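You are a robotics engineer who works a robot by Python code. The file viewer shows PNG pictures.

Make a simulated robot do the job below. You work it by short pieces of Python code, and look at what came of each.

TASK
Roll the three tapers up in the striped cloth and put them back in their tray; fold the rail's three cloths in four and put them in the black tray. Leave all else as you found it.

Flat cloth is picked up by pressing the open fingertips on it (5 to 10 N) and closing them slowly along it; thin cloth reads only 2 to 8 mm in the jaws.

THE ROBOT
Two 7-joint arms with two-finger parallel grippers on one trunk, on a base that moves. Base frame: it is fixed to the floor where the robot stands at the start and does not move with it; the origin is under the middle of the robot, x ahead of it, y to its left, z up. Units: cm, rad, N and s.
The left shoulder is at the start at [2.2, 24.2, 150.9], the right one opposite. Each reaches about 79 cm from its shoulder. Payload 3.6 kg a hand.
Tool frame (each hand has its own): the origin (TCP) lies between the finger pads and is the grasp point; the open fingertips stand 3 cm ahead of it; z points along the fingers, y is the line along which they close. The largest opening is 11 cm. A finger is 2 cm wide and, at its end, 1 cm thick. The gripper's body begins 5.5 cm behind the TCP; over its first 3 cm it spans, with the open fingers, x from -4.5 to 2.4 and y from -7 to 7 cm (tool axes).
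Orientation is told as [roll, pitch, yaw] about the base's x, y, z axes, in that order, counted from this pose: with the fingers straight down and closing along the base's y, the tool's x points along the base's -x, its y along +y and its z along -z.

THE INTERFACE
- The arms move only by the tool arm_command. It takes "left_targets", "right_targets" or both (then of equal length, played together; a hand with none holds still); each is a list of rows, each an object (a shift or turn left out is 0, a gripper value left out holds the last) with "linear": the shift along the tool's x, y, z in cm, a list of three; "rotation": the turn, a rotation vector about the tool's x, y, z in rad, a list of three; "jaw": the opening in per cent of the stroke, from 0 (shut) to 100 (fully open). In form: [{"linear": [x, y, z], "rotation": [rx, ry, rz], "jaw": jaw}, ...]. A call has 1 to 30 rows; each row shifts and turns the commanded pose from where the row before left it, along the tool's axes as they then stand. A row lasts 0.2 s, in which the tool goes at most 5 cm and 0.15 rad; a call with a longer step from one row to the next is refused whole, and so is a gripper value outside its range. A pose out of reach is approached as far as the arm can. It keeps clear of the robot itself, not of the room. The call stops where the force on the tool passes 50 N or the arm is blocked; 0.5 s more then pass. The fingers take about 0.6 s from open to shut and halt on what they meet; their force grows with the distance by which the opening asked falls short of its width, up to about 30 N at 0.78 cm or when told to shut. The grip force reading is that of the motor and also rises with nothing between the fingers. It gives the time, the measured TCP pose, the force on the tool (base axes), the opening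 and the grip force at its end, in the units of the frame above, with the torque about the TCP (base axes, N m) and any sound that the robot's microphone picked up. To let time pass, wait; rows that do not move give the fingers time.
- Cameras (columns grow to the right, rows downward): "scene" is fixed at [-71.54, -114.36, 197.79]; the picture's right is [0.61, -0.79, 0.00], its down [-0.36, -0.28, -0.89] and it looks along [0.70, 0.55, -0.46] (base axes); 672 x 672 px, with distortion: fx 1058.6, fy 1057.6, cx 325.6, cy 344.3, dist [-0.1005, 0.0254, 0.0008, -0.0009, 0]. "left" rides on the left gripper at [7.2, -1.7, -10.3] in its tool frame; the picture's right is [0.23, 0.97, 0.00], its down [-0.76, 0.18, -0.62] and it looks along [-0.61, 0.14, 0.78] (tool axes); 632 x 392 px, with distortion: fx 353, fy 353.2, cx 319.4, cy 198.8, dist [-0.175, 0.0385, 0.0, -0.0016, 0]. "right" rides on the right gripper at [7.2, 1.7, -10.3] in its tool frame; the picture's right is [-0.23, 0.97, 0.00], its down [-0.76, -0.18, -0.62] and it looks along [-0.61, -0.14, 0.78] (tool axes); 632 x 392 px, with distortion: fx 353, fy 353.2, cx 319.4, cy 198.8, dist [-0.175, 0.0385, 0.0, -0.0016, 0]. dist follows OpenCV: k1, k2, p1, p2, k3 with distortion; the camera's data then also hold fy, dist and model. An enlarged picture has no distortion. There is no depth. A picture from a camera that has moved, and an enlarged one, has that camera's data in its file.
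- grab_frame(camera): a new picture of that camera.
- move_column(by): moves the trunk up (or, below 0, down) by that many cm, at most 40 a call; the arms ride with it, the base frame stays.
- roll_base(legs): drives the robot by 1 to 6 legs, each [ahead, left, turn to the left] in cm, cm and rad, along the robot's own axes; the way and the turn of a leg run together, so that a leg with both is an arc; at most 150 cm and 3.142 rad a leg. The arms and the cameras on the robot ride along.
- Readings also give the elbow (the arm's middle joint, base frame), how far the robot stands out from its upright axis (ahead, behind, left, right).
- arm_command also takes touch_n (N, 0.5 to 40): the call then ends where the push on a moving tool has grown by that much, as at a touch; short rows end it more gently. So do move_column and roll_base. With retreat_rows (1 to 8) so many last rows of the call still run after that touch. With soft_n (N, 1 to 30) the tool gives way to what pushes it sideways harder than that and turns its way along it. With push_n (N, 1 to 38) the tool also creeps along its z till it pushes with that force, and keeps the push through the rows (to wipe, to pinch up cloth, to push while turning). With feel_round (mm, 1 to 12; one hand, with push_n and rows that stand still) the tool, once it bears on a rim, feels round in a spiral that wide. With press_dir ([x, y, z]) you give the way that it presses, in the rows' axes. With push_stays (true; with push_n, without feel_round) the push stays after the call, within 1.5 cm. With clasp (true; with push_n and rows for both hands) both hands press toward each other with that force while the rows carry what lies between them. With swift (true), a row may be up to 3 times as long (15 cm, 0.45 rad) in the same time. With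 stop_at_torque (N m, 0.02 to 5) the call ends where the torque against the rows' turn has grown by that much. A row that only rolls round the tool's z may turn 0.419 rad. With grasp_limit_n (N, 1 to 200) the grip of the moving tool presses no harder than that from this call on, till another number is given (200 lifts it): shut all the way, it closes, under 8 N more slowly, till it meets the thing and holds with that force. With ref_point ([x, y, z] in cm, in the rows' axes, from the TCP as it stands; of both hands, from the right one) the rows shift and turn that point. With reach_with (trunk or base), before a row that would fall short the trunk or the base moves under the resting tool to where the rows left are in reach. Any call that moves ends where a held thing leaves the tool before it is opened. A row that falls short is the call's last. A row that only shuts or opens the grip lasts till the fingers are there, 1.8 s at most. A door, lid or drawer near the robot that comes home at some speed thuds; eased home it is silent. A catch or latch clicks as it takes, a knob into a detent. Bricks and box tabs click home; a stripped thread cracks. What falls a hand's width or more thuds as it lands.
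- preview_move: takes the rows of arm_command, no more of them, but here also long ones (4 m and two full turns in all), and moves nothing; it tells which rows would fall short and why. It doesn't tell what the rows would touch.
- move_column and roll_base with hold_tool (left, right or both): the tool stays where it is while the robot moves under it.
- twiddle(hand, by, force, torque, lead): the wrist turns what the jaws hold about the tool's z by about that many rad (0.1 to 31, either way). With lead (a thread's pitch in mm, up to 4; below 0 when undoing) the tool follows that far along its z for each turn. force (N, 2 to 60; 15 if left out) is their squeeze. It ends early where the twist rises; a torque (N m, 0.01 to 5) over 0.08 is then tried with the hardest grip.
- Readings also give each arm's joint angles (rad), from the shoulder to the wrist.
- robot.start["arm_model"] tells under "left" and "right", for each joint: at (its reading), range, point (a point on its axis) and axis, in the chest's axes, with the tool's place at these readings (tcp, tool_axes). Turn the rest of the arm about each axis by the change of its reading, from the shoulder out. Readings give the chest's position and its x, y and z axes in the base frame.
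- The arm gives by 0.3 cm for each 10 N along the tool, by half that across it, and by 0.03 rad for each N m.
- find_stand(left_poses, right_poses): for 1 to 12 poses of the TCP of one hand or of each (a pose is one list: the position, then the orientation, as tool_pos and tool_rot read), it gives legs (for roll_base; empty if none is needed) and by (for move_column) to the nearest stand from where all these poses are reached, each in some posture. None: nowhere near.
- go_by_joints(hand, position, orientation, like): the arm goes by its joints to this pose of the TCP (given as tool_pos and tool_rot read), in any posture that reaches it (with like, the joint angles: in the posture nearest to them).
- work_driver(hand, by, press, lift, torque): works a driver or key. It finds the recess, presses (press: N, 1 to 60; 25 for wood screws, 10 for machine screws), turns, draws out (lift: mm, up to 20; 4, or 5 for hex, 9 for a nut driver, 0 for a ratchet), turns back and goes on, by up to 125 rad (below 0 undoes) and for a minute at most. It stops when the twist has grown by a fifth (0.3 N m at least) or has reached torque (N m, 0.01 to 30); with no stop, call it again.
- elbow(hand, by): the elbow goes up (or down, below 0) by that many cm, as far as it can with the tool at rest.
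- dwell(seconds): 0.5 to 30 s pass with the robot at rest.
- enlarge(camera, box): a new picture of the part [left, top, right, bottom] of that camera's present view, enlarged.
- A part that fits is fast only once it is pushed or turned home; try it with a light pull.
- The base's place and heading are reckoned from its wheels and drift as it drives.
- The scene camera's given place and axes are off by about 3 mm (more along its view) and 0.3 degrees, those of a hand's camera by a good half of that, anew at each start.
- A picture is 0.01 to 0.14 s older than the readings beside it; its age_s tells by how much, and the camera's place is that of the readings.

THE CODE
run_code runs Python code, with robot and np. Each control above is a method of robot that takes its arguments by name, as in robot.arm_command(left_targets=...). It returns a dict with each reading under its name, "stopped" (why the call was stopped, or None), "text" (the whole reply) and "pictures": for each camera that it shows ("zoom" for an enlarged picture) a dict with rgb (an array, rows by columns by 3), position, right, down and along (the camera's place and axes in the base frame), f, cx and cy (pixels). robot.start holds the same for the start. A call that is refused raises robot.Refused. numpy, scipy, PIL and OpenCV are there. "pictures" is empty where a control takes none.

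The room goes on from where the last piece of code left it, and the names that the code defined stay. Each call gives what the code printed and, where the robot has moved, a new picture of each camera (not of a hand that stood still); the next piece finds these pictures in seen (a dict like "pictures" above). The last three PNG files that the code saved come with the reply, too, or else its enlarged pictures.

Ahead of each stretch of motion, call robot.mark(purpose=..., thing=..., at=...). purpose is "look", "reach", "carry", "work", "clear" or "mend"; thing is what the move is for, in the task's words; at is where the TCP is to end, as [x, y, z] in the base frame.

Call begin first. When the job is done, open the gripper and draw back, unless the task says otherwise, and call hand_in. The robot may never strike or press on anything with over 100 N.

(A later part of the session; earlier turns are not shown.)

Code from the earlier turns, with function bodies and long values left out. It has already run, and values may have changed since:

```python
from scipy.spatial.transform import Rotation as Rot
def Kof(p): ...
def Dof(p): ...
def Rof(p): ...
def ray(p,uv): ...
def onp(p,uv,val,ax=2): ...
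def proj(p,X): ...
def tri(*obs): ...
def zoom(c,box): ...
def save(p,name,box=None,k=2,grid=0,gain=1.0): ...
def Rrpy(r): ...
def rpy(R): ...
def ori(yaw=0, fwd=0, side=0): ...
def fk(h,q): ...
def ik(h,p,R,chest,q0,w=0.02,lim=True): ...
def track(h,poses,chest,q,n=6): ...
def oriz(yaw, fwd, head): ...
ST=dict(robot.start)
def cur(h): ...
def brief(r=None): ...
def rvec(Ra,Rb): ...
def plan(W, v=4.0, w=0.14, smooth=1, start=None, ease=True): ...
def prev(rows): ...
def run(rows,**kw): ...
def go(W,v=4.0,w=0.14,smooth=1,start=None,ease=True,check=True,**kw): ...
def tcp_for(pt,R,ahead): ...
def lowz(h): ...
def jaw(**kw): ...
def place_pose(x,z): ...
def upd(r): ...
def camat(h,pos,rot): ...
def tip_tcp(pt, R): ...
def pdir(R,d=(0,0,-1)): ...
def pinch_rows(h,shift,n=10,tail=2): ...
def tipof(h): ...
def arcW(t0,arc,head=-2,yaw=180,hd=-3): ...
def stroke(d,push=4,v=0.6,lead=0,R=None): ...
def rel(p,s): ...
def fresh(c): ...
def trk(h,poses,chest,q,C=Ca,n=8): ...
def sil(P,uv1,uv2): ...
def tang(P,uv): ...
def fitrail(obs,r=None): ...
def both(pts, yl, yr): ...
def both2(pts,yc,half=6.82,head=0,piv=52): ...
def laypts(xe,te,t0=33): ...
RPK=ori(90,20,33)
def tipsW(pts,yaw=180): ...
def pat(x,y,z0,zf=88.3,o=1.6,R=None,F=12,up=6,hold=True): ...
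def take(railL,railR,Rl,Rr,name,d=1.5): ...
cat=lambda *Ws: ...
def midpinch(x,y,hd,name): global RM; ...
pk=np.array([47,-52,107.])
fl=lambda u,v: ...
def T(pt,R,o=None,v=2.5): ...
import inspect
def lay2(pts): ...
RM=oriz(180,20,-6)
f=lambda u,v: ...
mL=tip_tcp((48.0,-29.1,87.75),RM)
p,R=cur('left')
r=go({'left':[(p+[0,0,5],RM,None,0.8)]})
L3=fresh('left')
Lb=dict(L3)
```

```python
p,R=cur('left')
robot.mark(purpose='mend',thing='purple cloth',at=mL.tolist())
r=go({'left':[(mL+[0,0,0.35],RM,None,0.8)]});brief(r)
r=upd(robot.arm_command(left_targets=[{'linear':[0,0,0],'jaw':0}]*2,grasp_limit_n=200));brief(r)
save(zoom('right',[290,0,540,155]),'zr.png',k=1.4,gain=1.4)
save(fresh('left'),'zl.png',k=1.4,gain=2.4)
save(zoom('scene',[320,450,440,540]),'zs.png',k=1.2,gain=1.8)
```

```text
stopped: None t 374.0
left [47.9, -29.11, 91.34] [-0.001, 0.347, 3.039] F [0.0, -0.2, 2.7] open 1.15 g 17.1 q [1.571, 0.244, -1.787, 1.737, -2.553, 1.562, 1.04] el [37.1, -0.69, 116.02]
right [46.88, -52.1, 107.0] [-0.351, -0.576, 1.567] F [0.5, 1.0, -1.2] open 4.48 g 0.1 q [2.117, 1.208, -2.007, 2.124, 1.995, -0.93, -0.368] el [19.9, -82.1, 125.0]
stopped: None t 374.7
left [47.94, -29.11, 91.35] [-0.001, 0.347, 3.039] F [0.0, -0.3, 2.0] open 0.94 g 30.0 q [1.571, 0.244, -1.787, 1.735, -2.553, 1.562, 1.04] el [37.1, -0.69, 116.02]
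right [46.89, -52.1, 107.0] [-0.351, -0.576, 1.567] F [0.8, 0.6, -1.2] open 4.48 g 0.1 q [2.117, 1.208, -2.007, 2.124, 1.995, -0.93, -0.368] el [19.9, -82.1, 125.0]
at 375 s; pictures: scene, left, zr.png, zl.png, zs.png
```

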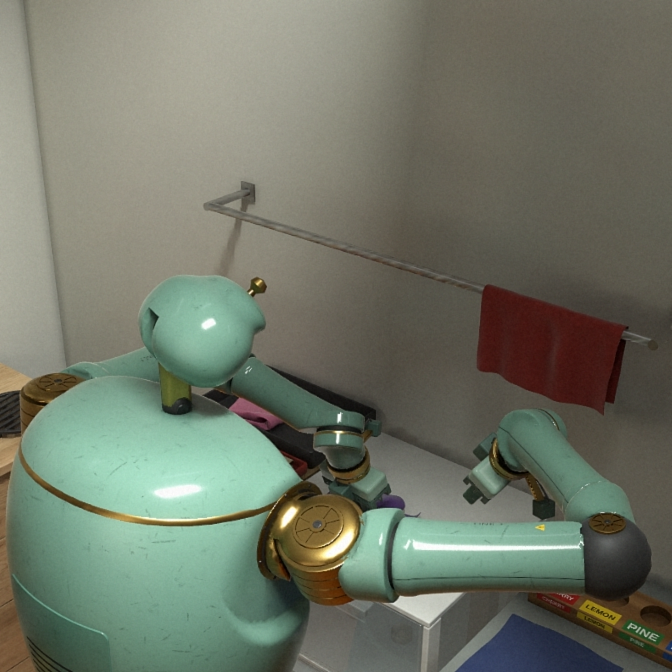

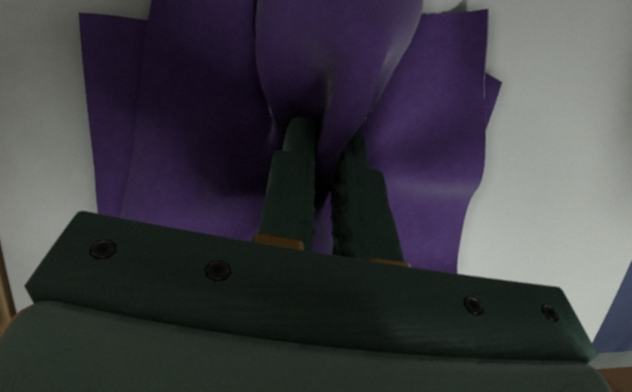

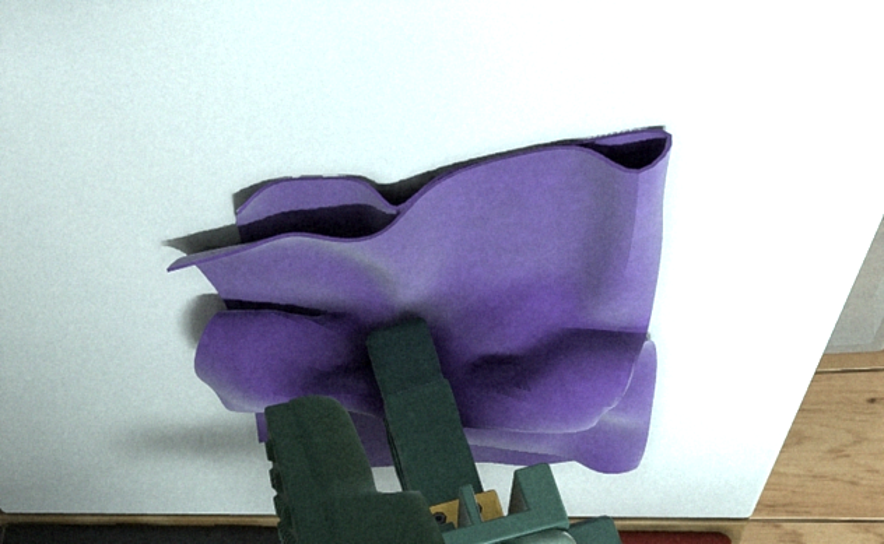

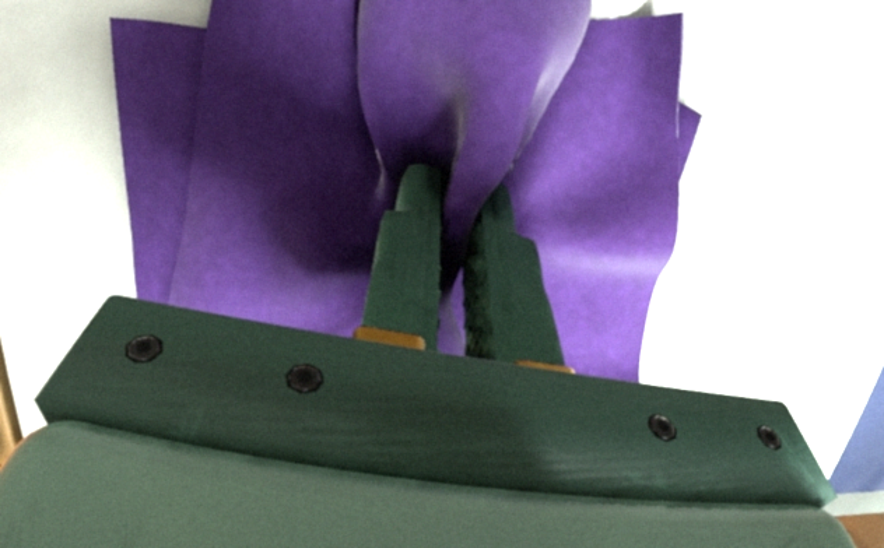

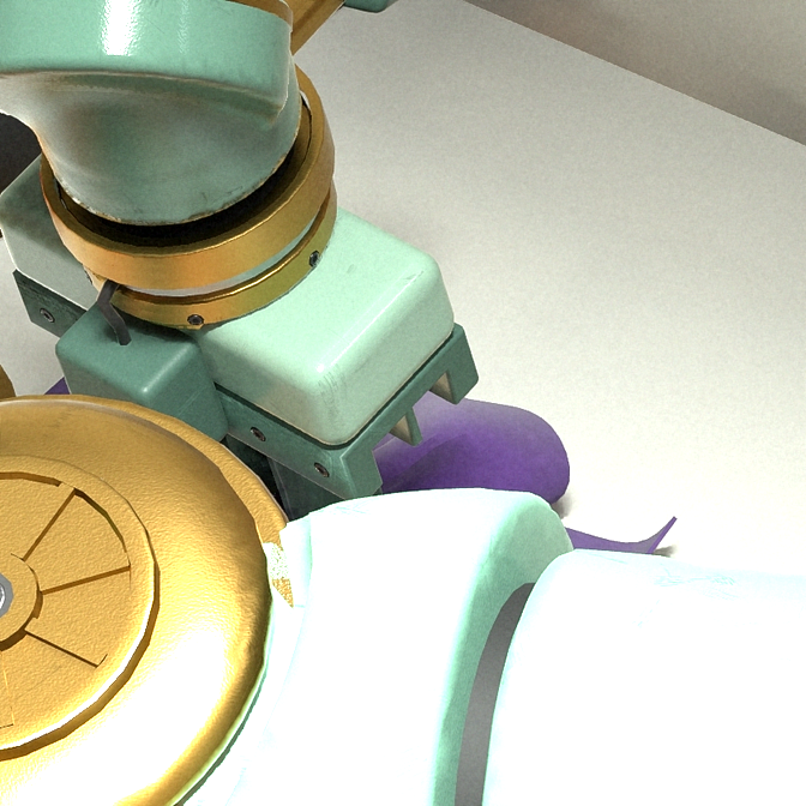

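```python
L=fresh('left');Rr_=fresh('right')
for n,uv in dict(tl0=(152,0),tl1=(135,110),tl2=(122,212),bl0=(80,13),bl2=(97,212),tr0=(488,10),tr1=(485,150),tr2=(470,200),tr3=(458,270),br=(502,82),loopl=(256,40),loopr=(422,5)).items(): print(n,onp(L,uv,88.0).round(1),onp(L,uv,89.5).round(1))
for n,uv in dict(rc=(668,132),e1=(520,152),e2=(400,215),e3=(300,237),b1=(300,178),b0=(236,197)).items(): print(n,onp(Rr_,f(*uv),88.3).round(1))
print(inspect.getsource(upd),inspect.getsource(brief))
```

```text
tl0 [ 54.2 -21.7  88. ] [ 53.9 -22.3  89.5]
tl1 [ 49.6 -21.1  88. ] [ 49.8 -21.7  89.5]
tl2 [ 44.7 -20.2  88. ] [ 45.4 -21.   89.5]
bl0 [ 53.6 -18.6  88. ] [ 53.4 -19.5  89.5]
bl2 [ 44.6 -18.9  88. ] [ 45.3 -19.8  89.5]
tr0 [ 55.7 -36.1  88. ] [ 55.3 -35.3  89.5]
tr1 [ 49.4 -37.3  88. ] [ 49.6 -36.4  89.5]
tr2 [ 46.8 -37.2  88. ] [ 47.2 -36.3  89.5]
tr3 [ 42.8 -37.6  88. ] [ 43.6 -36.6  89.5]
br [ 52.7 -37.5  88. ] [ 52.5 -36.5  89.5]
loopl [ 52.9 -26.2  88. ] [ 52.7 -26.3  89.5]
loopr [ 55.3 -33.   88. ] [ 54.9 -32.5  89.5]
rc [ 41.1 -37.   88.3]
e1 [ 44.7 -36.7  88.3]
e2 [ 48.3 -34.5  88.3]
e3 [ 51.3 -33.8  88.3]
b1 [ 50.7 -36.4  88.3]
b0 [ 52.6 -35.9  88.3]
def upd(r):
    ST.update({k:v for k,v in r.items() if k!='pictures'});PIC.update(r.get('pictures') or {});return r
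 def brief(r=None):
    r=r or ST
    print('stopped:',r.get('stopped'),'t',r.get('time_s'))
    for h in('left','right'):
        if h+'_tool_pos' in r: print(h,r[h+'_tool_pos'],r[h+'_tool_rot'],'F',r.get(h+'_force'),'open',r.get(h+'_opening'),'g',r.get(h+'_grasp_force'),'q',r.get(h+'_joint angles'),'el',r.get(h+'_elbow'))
at 375 s; pictures: none, as the robot has not moved
```

```python
p,R=cur('left')
def lowtcp(pt,R,o=0.0):
    # TCP for which the lowest fingertip corner lies at pt's height, the tip's middle over pt
    zz=min((R@np.array([a,b,0.]))[2] for a in(-1,1) for b in(-o/2-1,o/2+1))
    return np.array(pt,float)-R[:,2]*3-[0,0,zz]
RSl=oriz(180,12,-6);RSr=Rot.from_euler('z',-6,degrees=True).as_matrix()@ori(90,6,16)
sl=lowtcp((50.6,-23.0,87.9),RSl);sr=lowtcp((50.2,-34.0,88.2),RSr)
W={'left':[(p+[0,0,0.4],RM,2.6,0.25),(p+[0,0,5.5],RM,2.6,2),(sl+[0,0,5],RSl,0.6,2),(sl+[0,0,1.0],RSl,0,1.5)],
   'right':[(pk+[0,0.2,-0.1],RPK,4.6),(pk+[1,4,-3],RPK,3),(sr+[0,-4,6],RSr,0.6,3.5),(sr+[0,0,1.0],RSr,0,2)]}
t=prev(plan(W,v=3));print(t)
if 'every row is in reach' in t:
    robot.mark(purpose='mend',thing='purple cloth',at=sl.tolist())
    r=go(W,v=3,grasp_limit_n=10);brief(r);print(lowz('left'),lowz('right'))
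    save(fresh('left'),'zl.png',k=1.4,gain=2.0);save(fresh('right'),'zr.png',k=1.4,gain=1.6)
```

```text
every row is in reach
stopped: None t 378.5
left [49.98, -22.91, 91.99] [0.003, 0.208, 3.03] F [0.3, 0.7, 0.5] open 0.0 g 20.9 q [1.59, 0.4, -1.744, 1.698, -2.356, 1.543, 0.796] el [36.1, 4.09, 116.72]
right [49.83, -34.77, 92.42] [-0.103, -0.279, 1.468] F [-0.1, 0.7, -1.0] open 0.0 g 0.0 q [1.855, 0.387, -2.098, 1.698, 1.854, -0.93, 0.084] el [36.61, -63.19, 123.69]
88.84523681882271 89.1770540911913
at 378 s; pictures: scene, right, left, zl.png, zr.png
```

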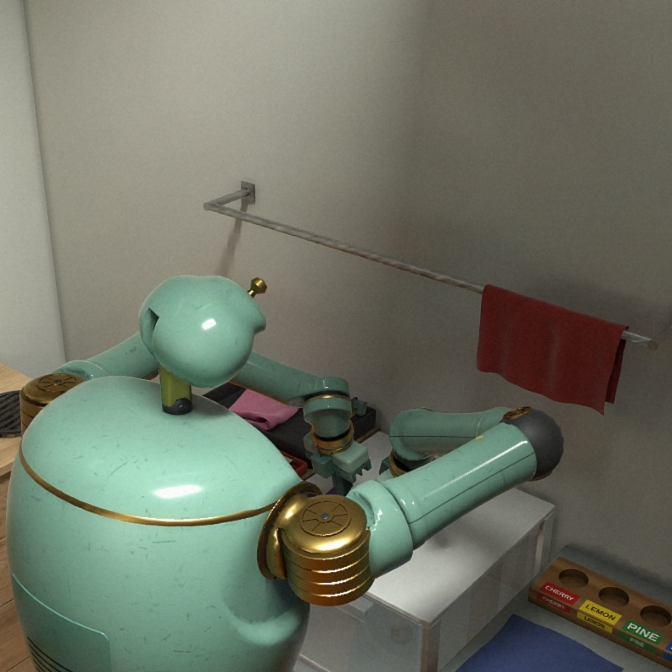

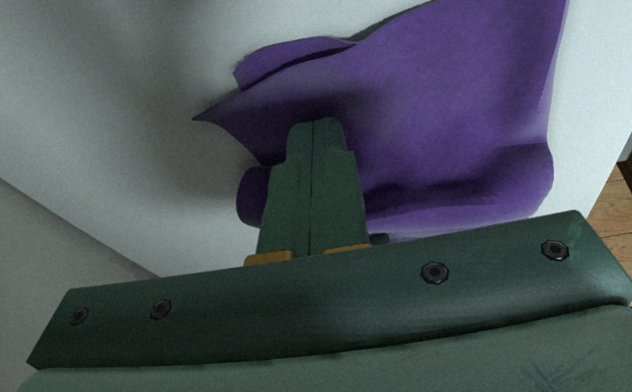

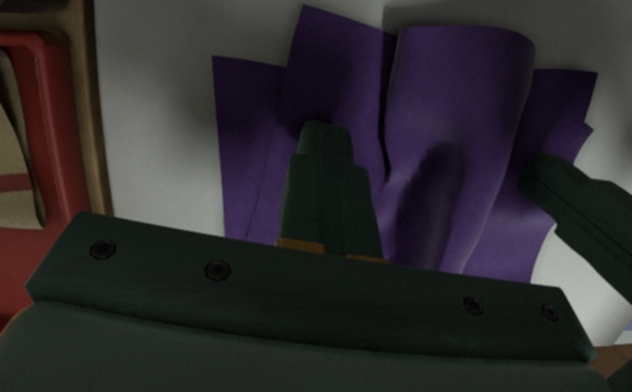

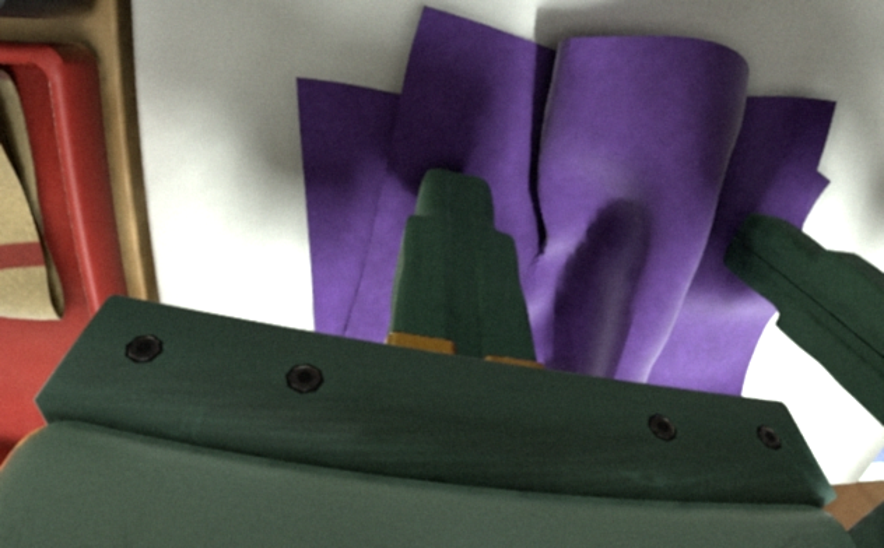

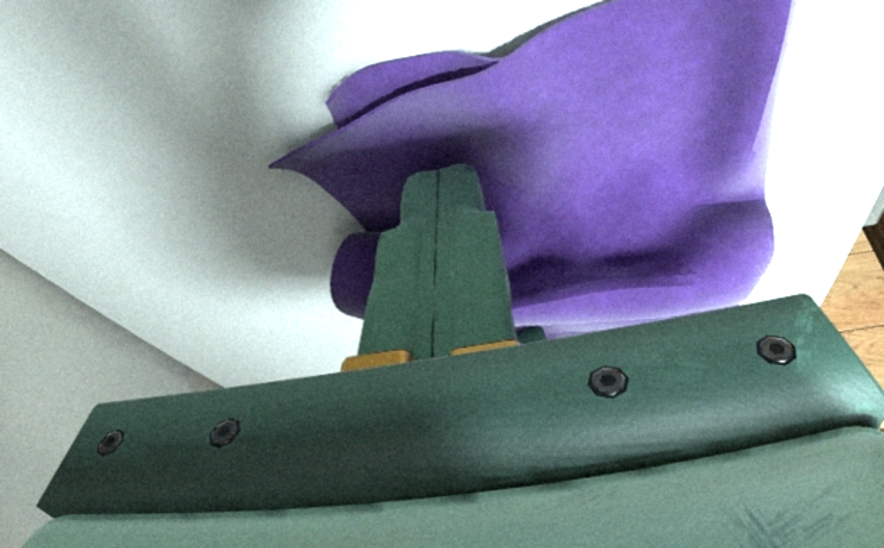

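```python
robot.mark(purpose='mend',thing='purple cloth',at=(sl+[0.5,4.8,0]).tolist())
go({'left':[(sl+[0,0,0.2],RSl)],'right':[(sr+[0,0,0.2],RSr)]},v=0.4,ease=False)
z=[{'linear':[0,0,0]}]*3
d=np.array([0.1,0.995,0])*4.8/12
r=upd(robot.arm_command(left_targets=z+[{'linear':(RSl.T@d).tolist()}]*12,right_targets=z+[{'linear':(RSr.T@-d).tolist()}]*12,push_n=4));brief(r);print(lowz('left'),lowz('right'))
save(fresh('left'),'zl.png',k=1.4,gain=2.0);save(fresh('right'),'zr.png',k=1.4,gain=1.6)
```

```text
stopped: None t 382.8
left [50.52, -18.21, 90.88] [0.007, 0.21, 3.038] F [-0.8, -3.8, 4.7] open 0.0 g 22.1 q [1.569, 0.525, -1.752, 1.733, -2.354, 1.492, 0.745] el [34.59, 7.7, 116.3]
right [49.41, -38.91, 91.1] [-0.11, -0.289, 1.468] F [0.7, 6.6, 7.8] open 0.0 g 0.0 q [1.847, 0.503, -2.14, 1.763, 1.791, -0.878, 0.028] el [35.29, -66.7, 123.2]
87.73067308046771 87.85157216515907
at 383 s; pictures: scene, right, left, zl.png, zr.png
```

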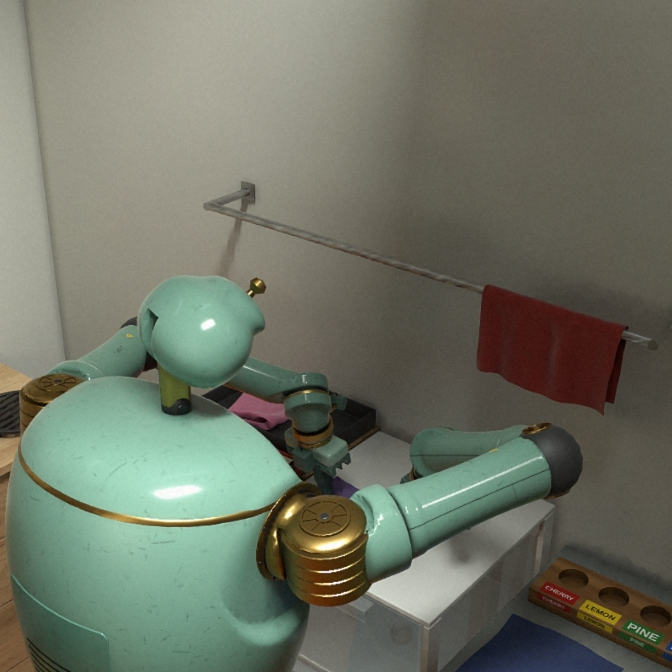

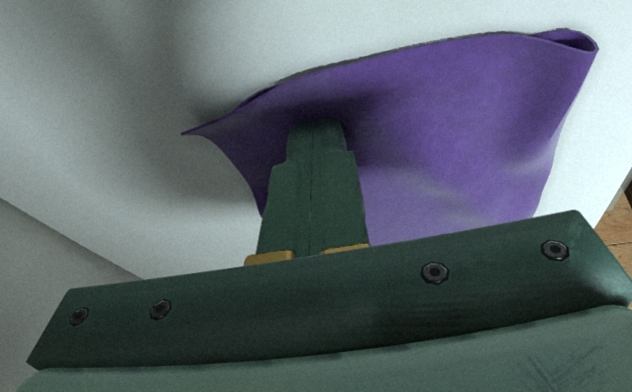

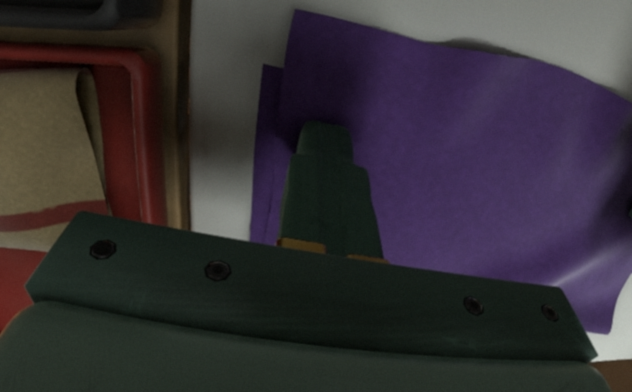

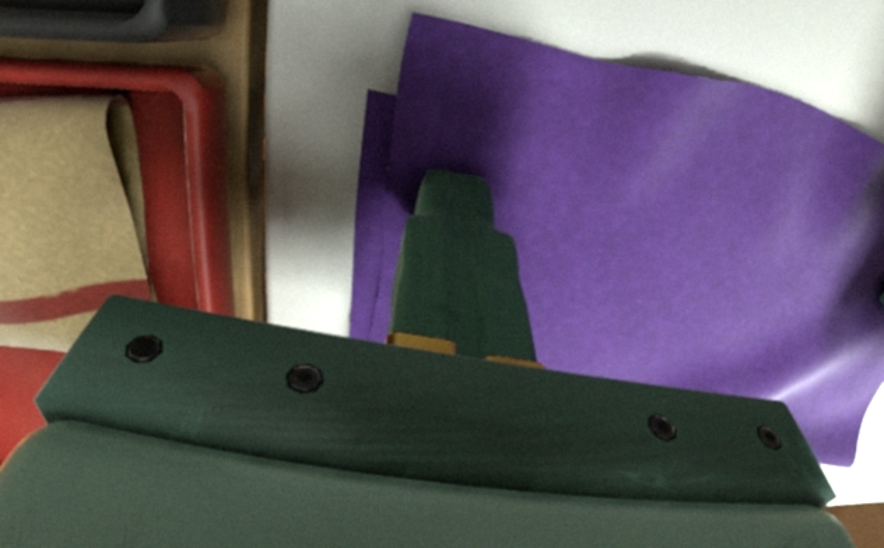

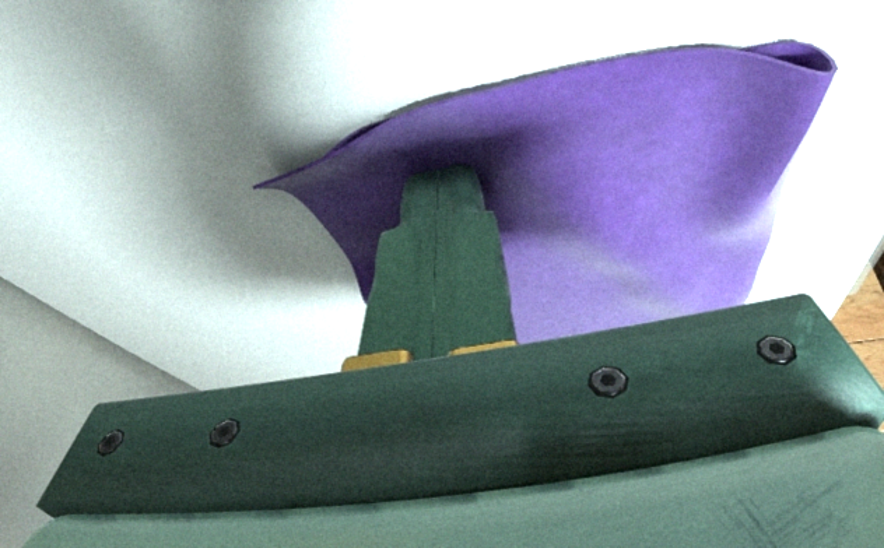

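```python
pl,_=cur('left');pr,_=cur('right')
RM=oriz(180,20,-6);mL=tip_tcp((47.6,-28.2,87.75),RM)
W={'left':[(pl+[0,0,1],RSl,0,0.5),(pl+[0,-1,4],RSl,2,2),(mL+[0,1,4.5],RM,8),(mL+[0,0,3.5],RM,8,2)],
   'right':[(pr+[0,0,1],RSr,0),(pr+[0,-2,5],RSr,1),(pk-[0.3,-0.5,0.3],RPK,4.6),(pk,RPK,4.6)]}
robot.mark(purpose='reach',thing='purple cloth',at=mL.tolist())
r=go(W,v=3);brief(r)
L=fresh('left');save(L,'zl.png',k=2,gain=1.8,grid=50)
save(zoom('right',[290,0,540,155]),'zr.png',k=1.4,gain=1.4)
```

```text
stopped: None t 385.7
left [47.63, -28.17, 94.19] [-0.007, 0.346, 3.038] F [-0.2, -0.3, 0.2] open 8.01 g 0.1 q [1.625, 0.281, -1.759, 1.799, -2.524, 1.618, 1.018] el [37.11, 0.49, 117.79]
right [46.99, -52.19, 106.71] [-0.349, -0.565, 1.567] F [0.3, 0.9, -1.0] open 4.55 g 0.0 q [2.129, 1.199, -2.028, 2.119, 1.99, -0.925, -0.368] el [19.99, -81.97, 125.2]
at 386 s; pictures: scene, right, left, zl.png, zr.png
```

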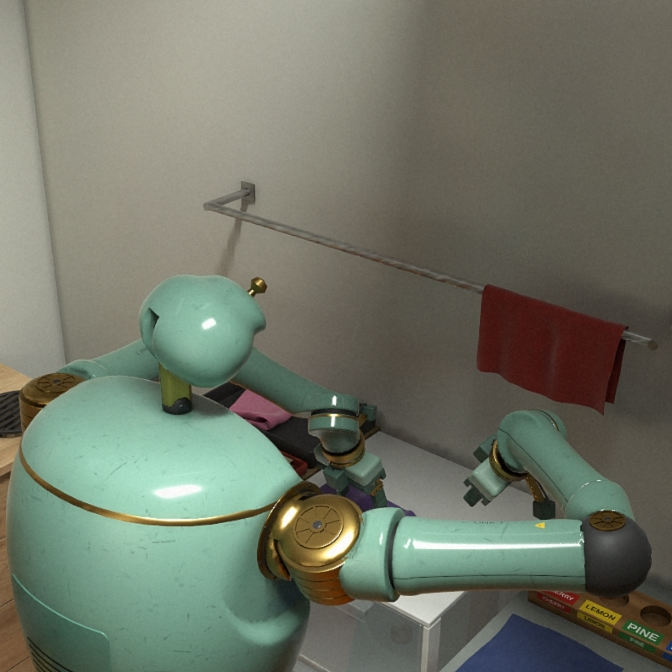

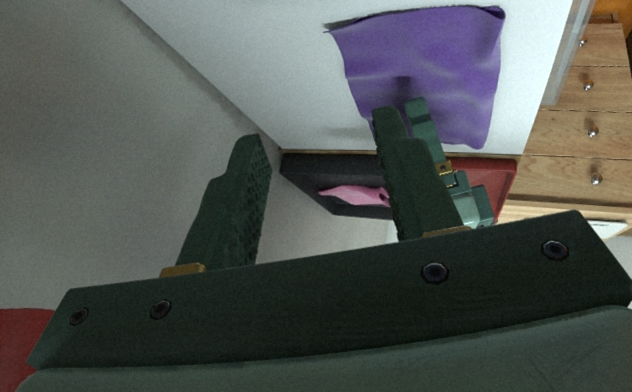

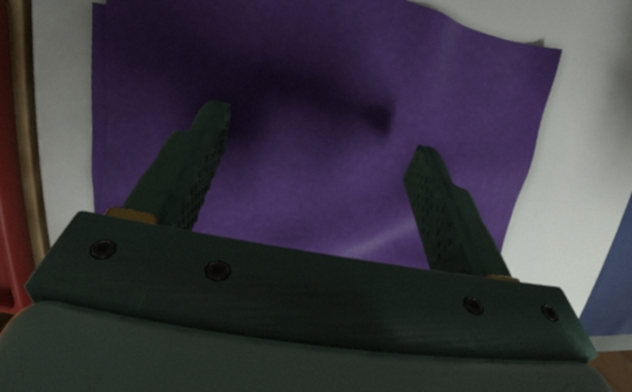

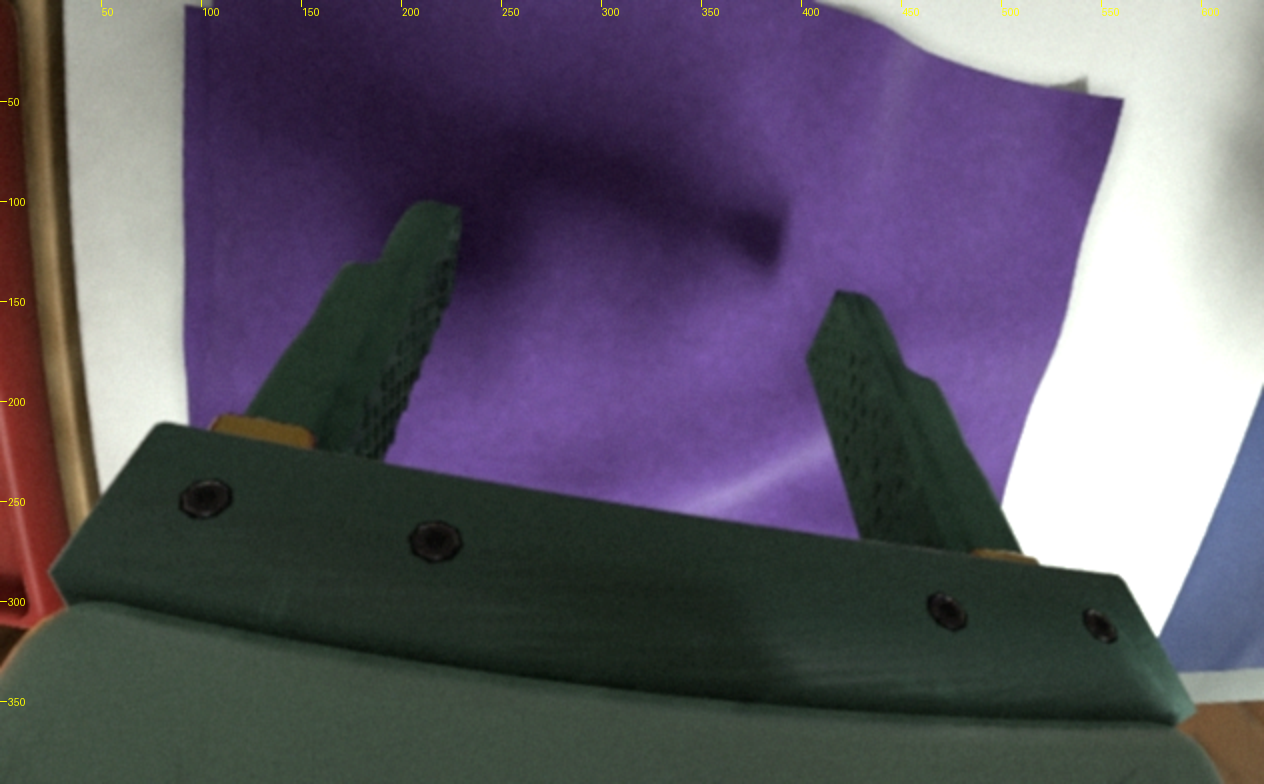

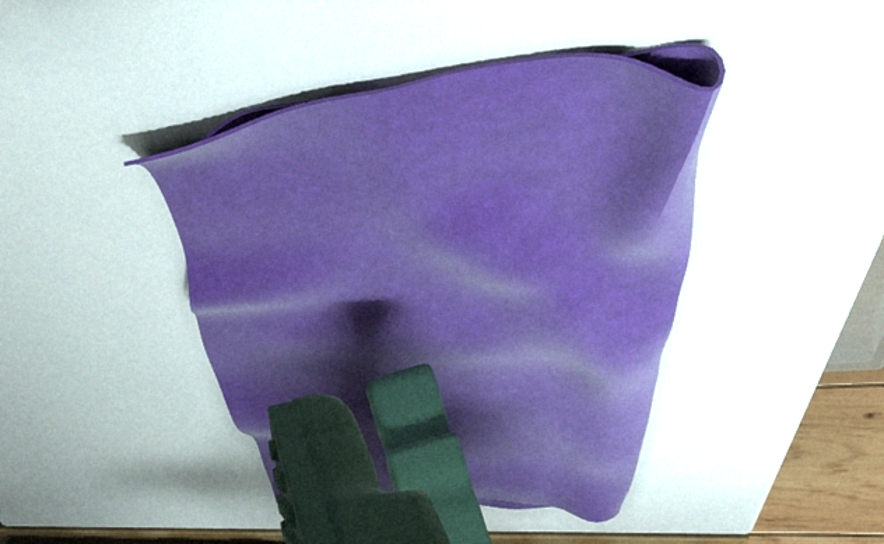

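```python
for n,uv in dict(bl0=(92,2),tl0=(105,3),bl1=(92,100),tl1=(102,100),bl2=(94,210),tl2=(102,200),tr0=(561,49),tr1=(540,125),tr2=(528,168),tr3=(515,205),tr4=(500,252),far=(410,2),far2=(470,30)).items(): print(n,onp(L,uv,87.9).round(2),onp(L,uv,88.6).round(2))
Rr_=fresh('right')
for n,uv in dict(rc=(718,50),r1=(690,255),r2=(665,350),r3=(625,510),e1=(520,55),e2=(400,82),far=(192,310),far2=(240,432)).items(): print(n,onp(Rr_,f(*uv),88.4).round(1))
```

```text
bl0 [ 54.19 -16.44  87.9 ] [ 54.08 -16.83  88.6 ]
tl0 [ 54.16 -17.14  87.9 ] [ 54.05 -17.51  88.6 ]
bl1 [ 49.27 -16.41  87.9 ] [ 49.34 -16.81  88.6 ]
tl1 [ 49.3  -16.98  87.9 ] [ 49.37 -17.36  88.6 ]
bl2 [ 43.05 -16.08  87.9 ] [ 43.35 -16.49  88.6 ]
tl2 [ 43.71 -16.64  87.9 ] [ 43.99 -17.03  88.6 ]
tr0 [ 55.15 -41.71  87.9 ] [ 54.99 -41.14  88.6 ]
tr1 [ 50.65 -41.41  87.9 ] [ 50.67 -40.86  88.6 ]
tr2 [ 48.   -41.33  87.9 ] [ 48.12 -40.79  88.6 ]
tr3 [ 45.6  -41.14  87.9 ] [ 45.81 -40.6   88.6 ]
tr4 [ 42.33 -41.09  87.9 ] [ 42.67 -40.55  88.6 ]
far [ 55.72 -32.3   87.9 ] [ 55.54 -32.09  88.6 ]
far2 [ 54.94 -35.78  87.9 ] [ 54.8  -35.44  88.6 ]
rc [ 40.  -40.5  88.4]
r1 [ 40.5 -32.9  88.4]
r2 [ 41.2 -28.2  88.4]
r3 [ 42.5 -16.9  88.4]
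e1 [ 44.4 -40.8  88.4]
e2 [ 47.3 -40.4  88.4]
far [ 55.5 -31.6  88.4]
far2 [ 56.2 -23.7  88.4]
at 386 s; pictures: none, as the robot has not moved
```

```python
RM=oriz(180,20,-3.5);mL=tip_tcp((47.8,-28.5,87.75),RM)
r=go({'left':[(mL+[0,0,0.7],RM,8,1.5)]},v=1.5)
r=upd(robot.arm_command(left_targets=[{'linear':[0,0,0]}]*4,push_n=8,press_dir=pdir(RM)));print(ST['left_force'],lowz('left'))
assert ST['left_force'][2]>4
robot.mark(purpose='work',thing='purple cloth',at=mL.tolist())
r=upd(robot.arm_command(left_targets=pinch_rows('left',[0,0,0],n=14,tail=2),push_n=8,press_dir=pdir(RM),grasp_limit_n=18));brief(r)
save(zoom('right',[290,0,540,155]),'zr.png',k=1.4,gain=1.4)
save(fresh('left'),'zl.png',k=1.4,gain=2.4)
```

```text
[-0.9, 1.0, 8.7] 87.73907495520488
stopped: None t 393.9
left [47.68, -28.53, 90.91] [-0.004, 0.353, 3.083] F [-0.5, 1.6, 9.0] open 0.38 g 18.4 q [1.557, 0.253, -1.787, 1.749, -2.588, 1.588, 1.079] el [37.0, -0.39, 115.6]
right [46.98, -52.17, 106.68] [-0.349, -0.565, 1.567] F [0.5, 1.2, -1.5] open 4.55 g 0.1 q [2.126, 1.197, -2.03, 2.117, 1.99, -0.923, -0.37] el [20.11, -82.01, 125.19]
at 394 s; pictures: scene, left, zr.png, zl.png
```

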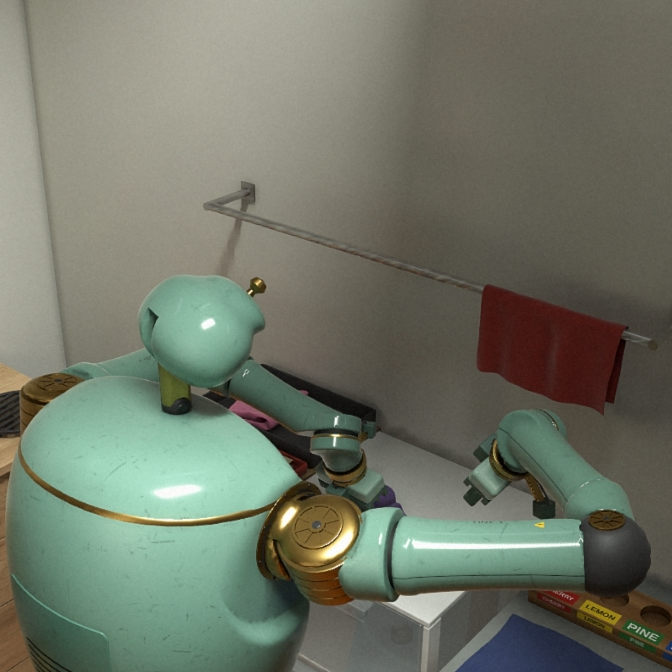

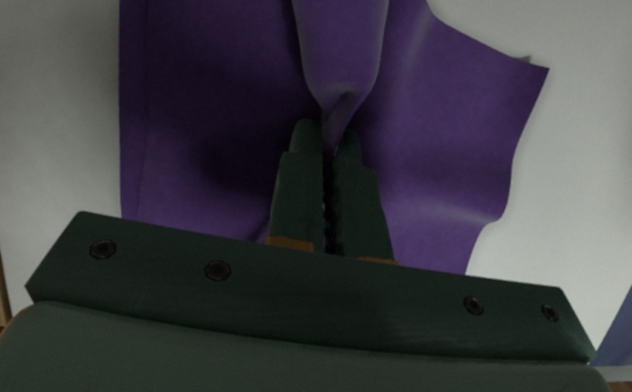

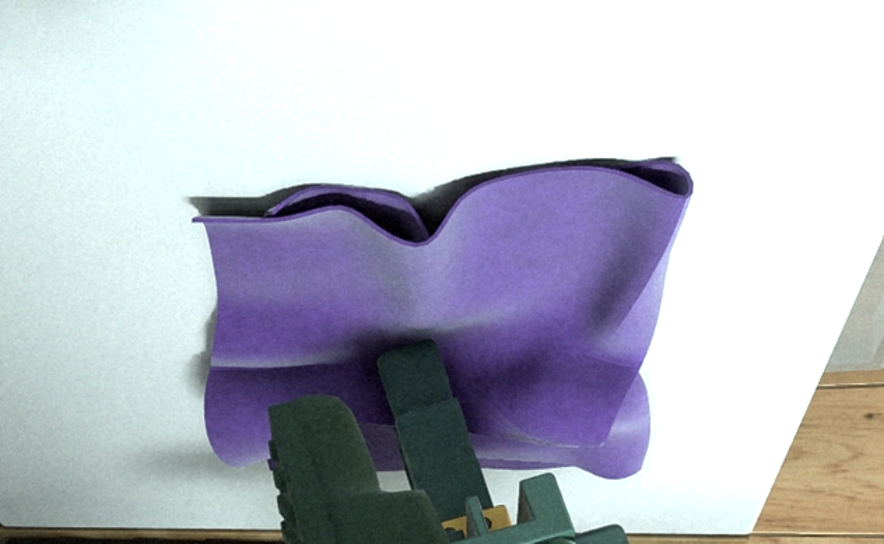

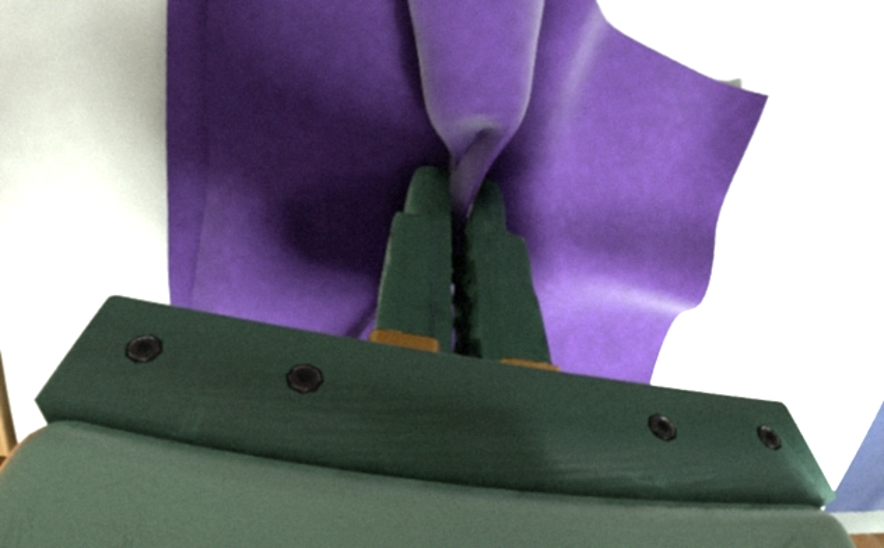

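```python
p,R=cur('left')
robot.mark(purpose='carry',thing='purple cloth',at=[64,-1,92])
r=go({'left':[(p+[0,0,6],RM,None,0.8),(p+[0,0,12],RM,None,1.2)]});brief(r)
save(zoom('right',[270,0,570,186]),'zr.png',k=1.4,gain=1.4)
save(fresh('left'),'zl.png',k=1.4,gain=2.0)
save(zoom('scene',[310,420,440,540]),'zs.png',k=1.2,gain=1.8)
```

```text
stopped: None t 397.1
left [47.74, -28.46, 102.61] [0.003, 0.344, 3.077] F [-0.2, -0.1, -0.1] open 0.38 g 18.1 q [1.78, 0.286, -1.662, 1.826, -2.395, 1.745, 0.96] el [37.1, 0.6, 122.81]
right [47.05, -52.18, 106.65] [-0.347, -0.566, 1.566] F [0.5, 1.0, -1.2] open 4.55 g 0.1 q [2.126, 1.197, -2.03, 2.117, 1.99, -0.923, -0.37] el [20.11, -82.01, 125.19]
at 398 s; pictures: scene, left, zr.png, zl.png, zs.png
```

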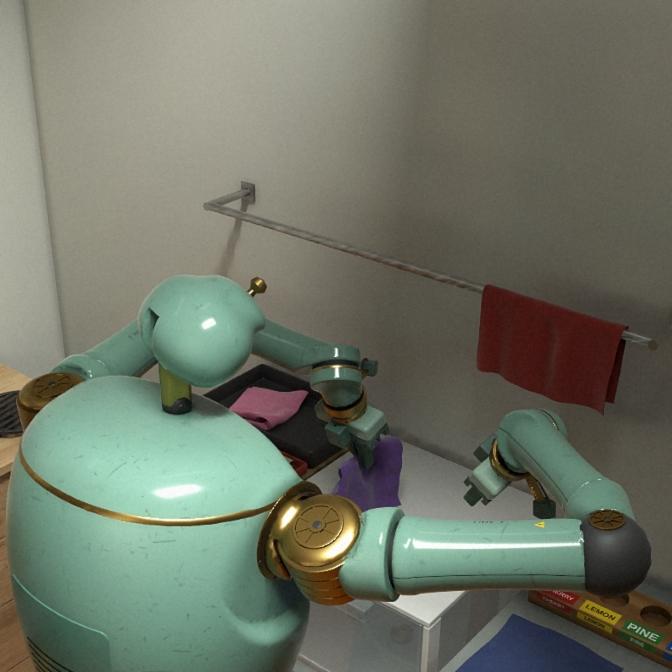

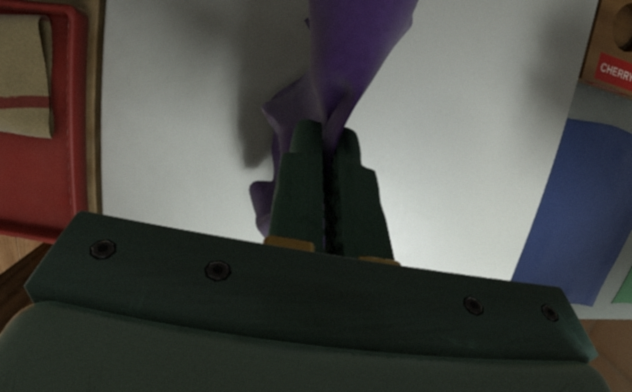

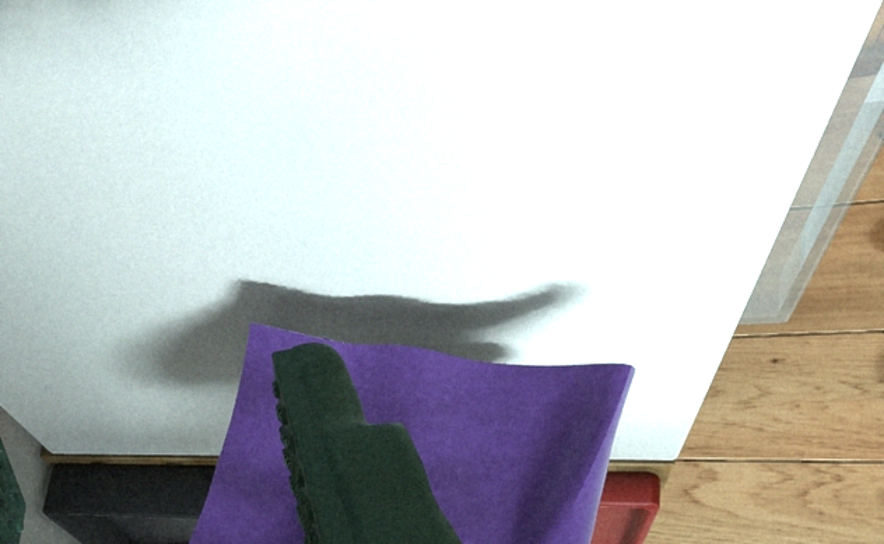

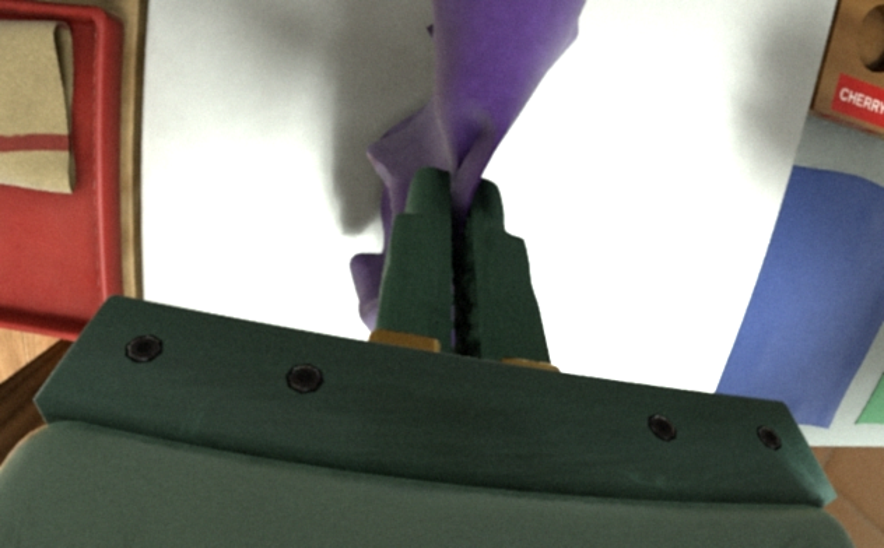

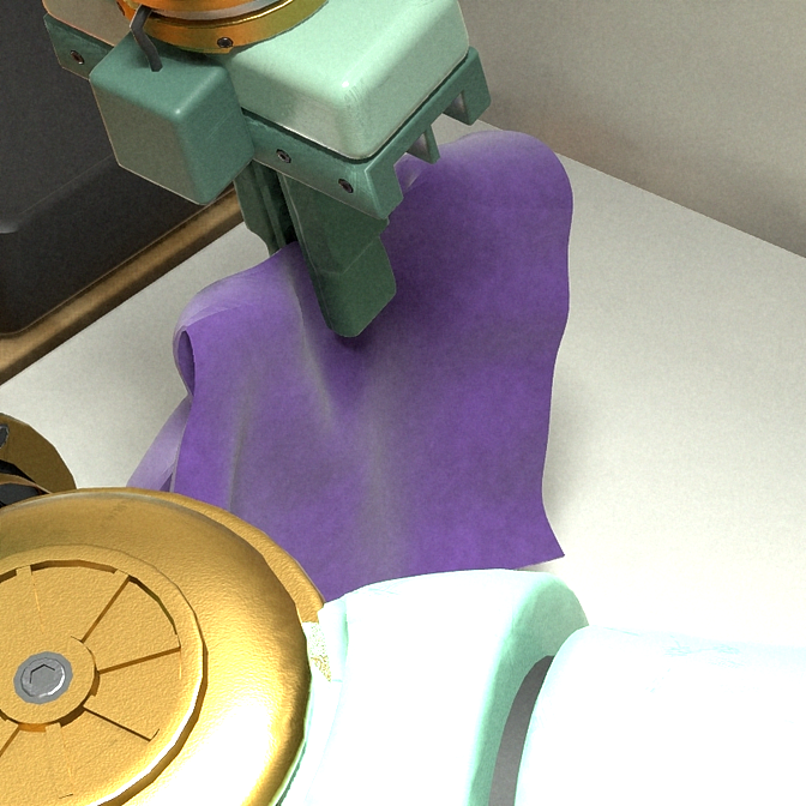

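```python
Rr_=fresh('right');S=fresh('scene')
g=lambda u,v:(270+u/1.4*300/632,v/1.4*300/632)
for n,uv in dict(far=(250,322),near=(634,365),mid=(430,350)).items(): print(n,[onp(Rr_,g(*uv),y,1).round(1).tolist() for y in(-29,-30.5)])
Z=zoom('scene',[310,420,440,540])
print(tri((Z,(563/1.2,556/1.2)),(Rr_,g(250,322))))
for n,uv in dict(crestnear=(186,328),crestfar=(530,135)).items(): print(n,onp(Z,(uv[0]/1.2,uv[1]/1.2),-28.6,1).round(1))
print(tipof('left'))
save(zoom('scene',[190,340,390,500]),'zs.png',k=1.4,gain=1.8)
```

```text
far [[54.9, -29.0, 89.6], [54.3, -30.5, 90.5]]
near [[40.5, -29.0, 91.9], [40.6, -30.5, 92.7]]
mid [[47.7, -29.0, 91.1], [47.4, -30.5, 92.0]]
(array([ 52.76, -34.  ,  92.14]), [0.54, 0.54])
crestnear [ 42.6 -28.6 102.1]
crestfar [ 58.6 -28.6 100.1]
[ 47.81 -28.47  99.45]
at 398 s; pictures: zs.png
```

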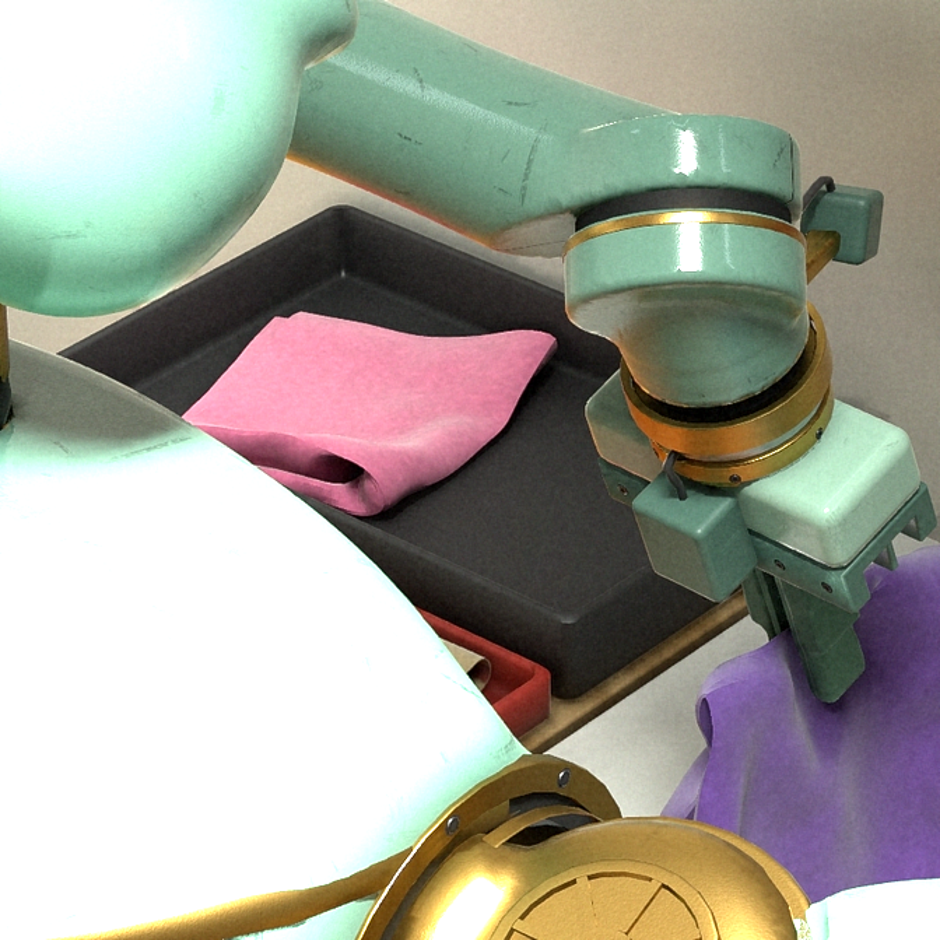

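```python
x=66.5
P=[(56,-25,101.5,21,-4,None,2.5),(63,-20,100.5,22,-12,None,2.5),(x,-16,98.6,22,-20,None,1.5),(x,-11.5,97.2,22,-26,None,1.2),(x,-7.5,95.6,22,-29,None,1.2),(x,-4,92.8,22,-31,None,1.0),(x,-1.3,90.2,22,-32,None,0.8)]
robot.mark(purpose='carry',thing='purple cloth',at=[65.5,0.3,92.5])
r=go({'left':tipsW(P)},v=2.5,grasp_limit_n=18);brief(r)
save(fresh('left'),'zl.png',k=1.4,gain=2.4)
save(zoom('scene',[220,350,400,490]),'zs.png',k=1.4,gain=1.8)
save(zoom('right',[260,110,440,222]),'zr.png',k=1.4,gain=2.0)
```

```text
stopped: None t 404.5
left [65.35, 0.17, 92.59] [0.592, 0.326, -2.932] F [0.0, -0.8, 0.3] open 0.38 g 18.7 q [1.283, 0.73, -1.213, 1.005, -1.689, 1.147, -0.15] el [29.71, 13.32, 111.39]
right [47.06, -52.15, 106.66] [-0.347, -0.566, 1.566] F [0.6, 1.1, -1.3] open 4.55 g 0.0 q [2.126, 1.197, -2.03, 2.117, 1.99, -0.923, -0.37] el [20.11, -82.01, 125.19]
at 405 s; pictures: scene, left, zl.png, zs.png, zr.png
```

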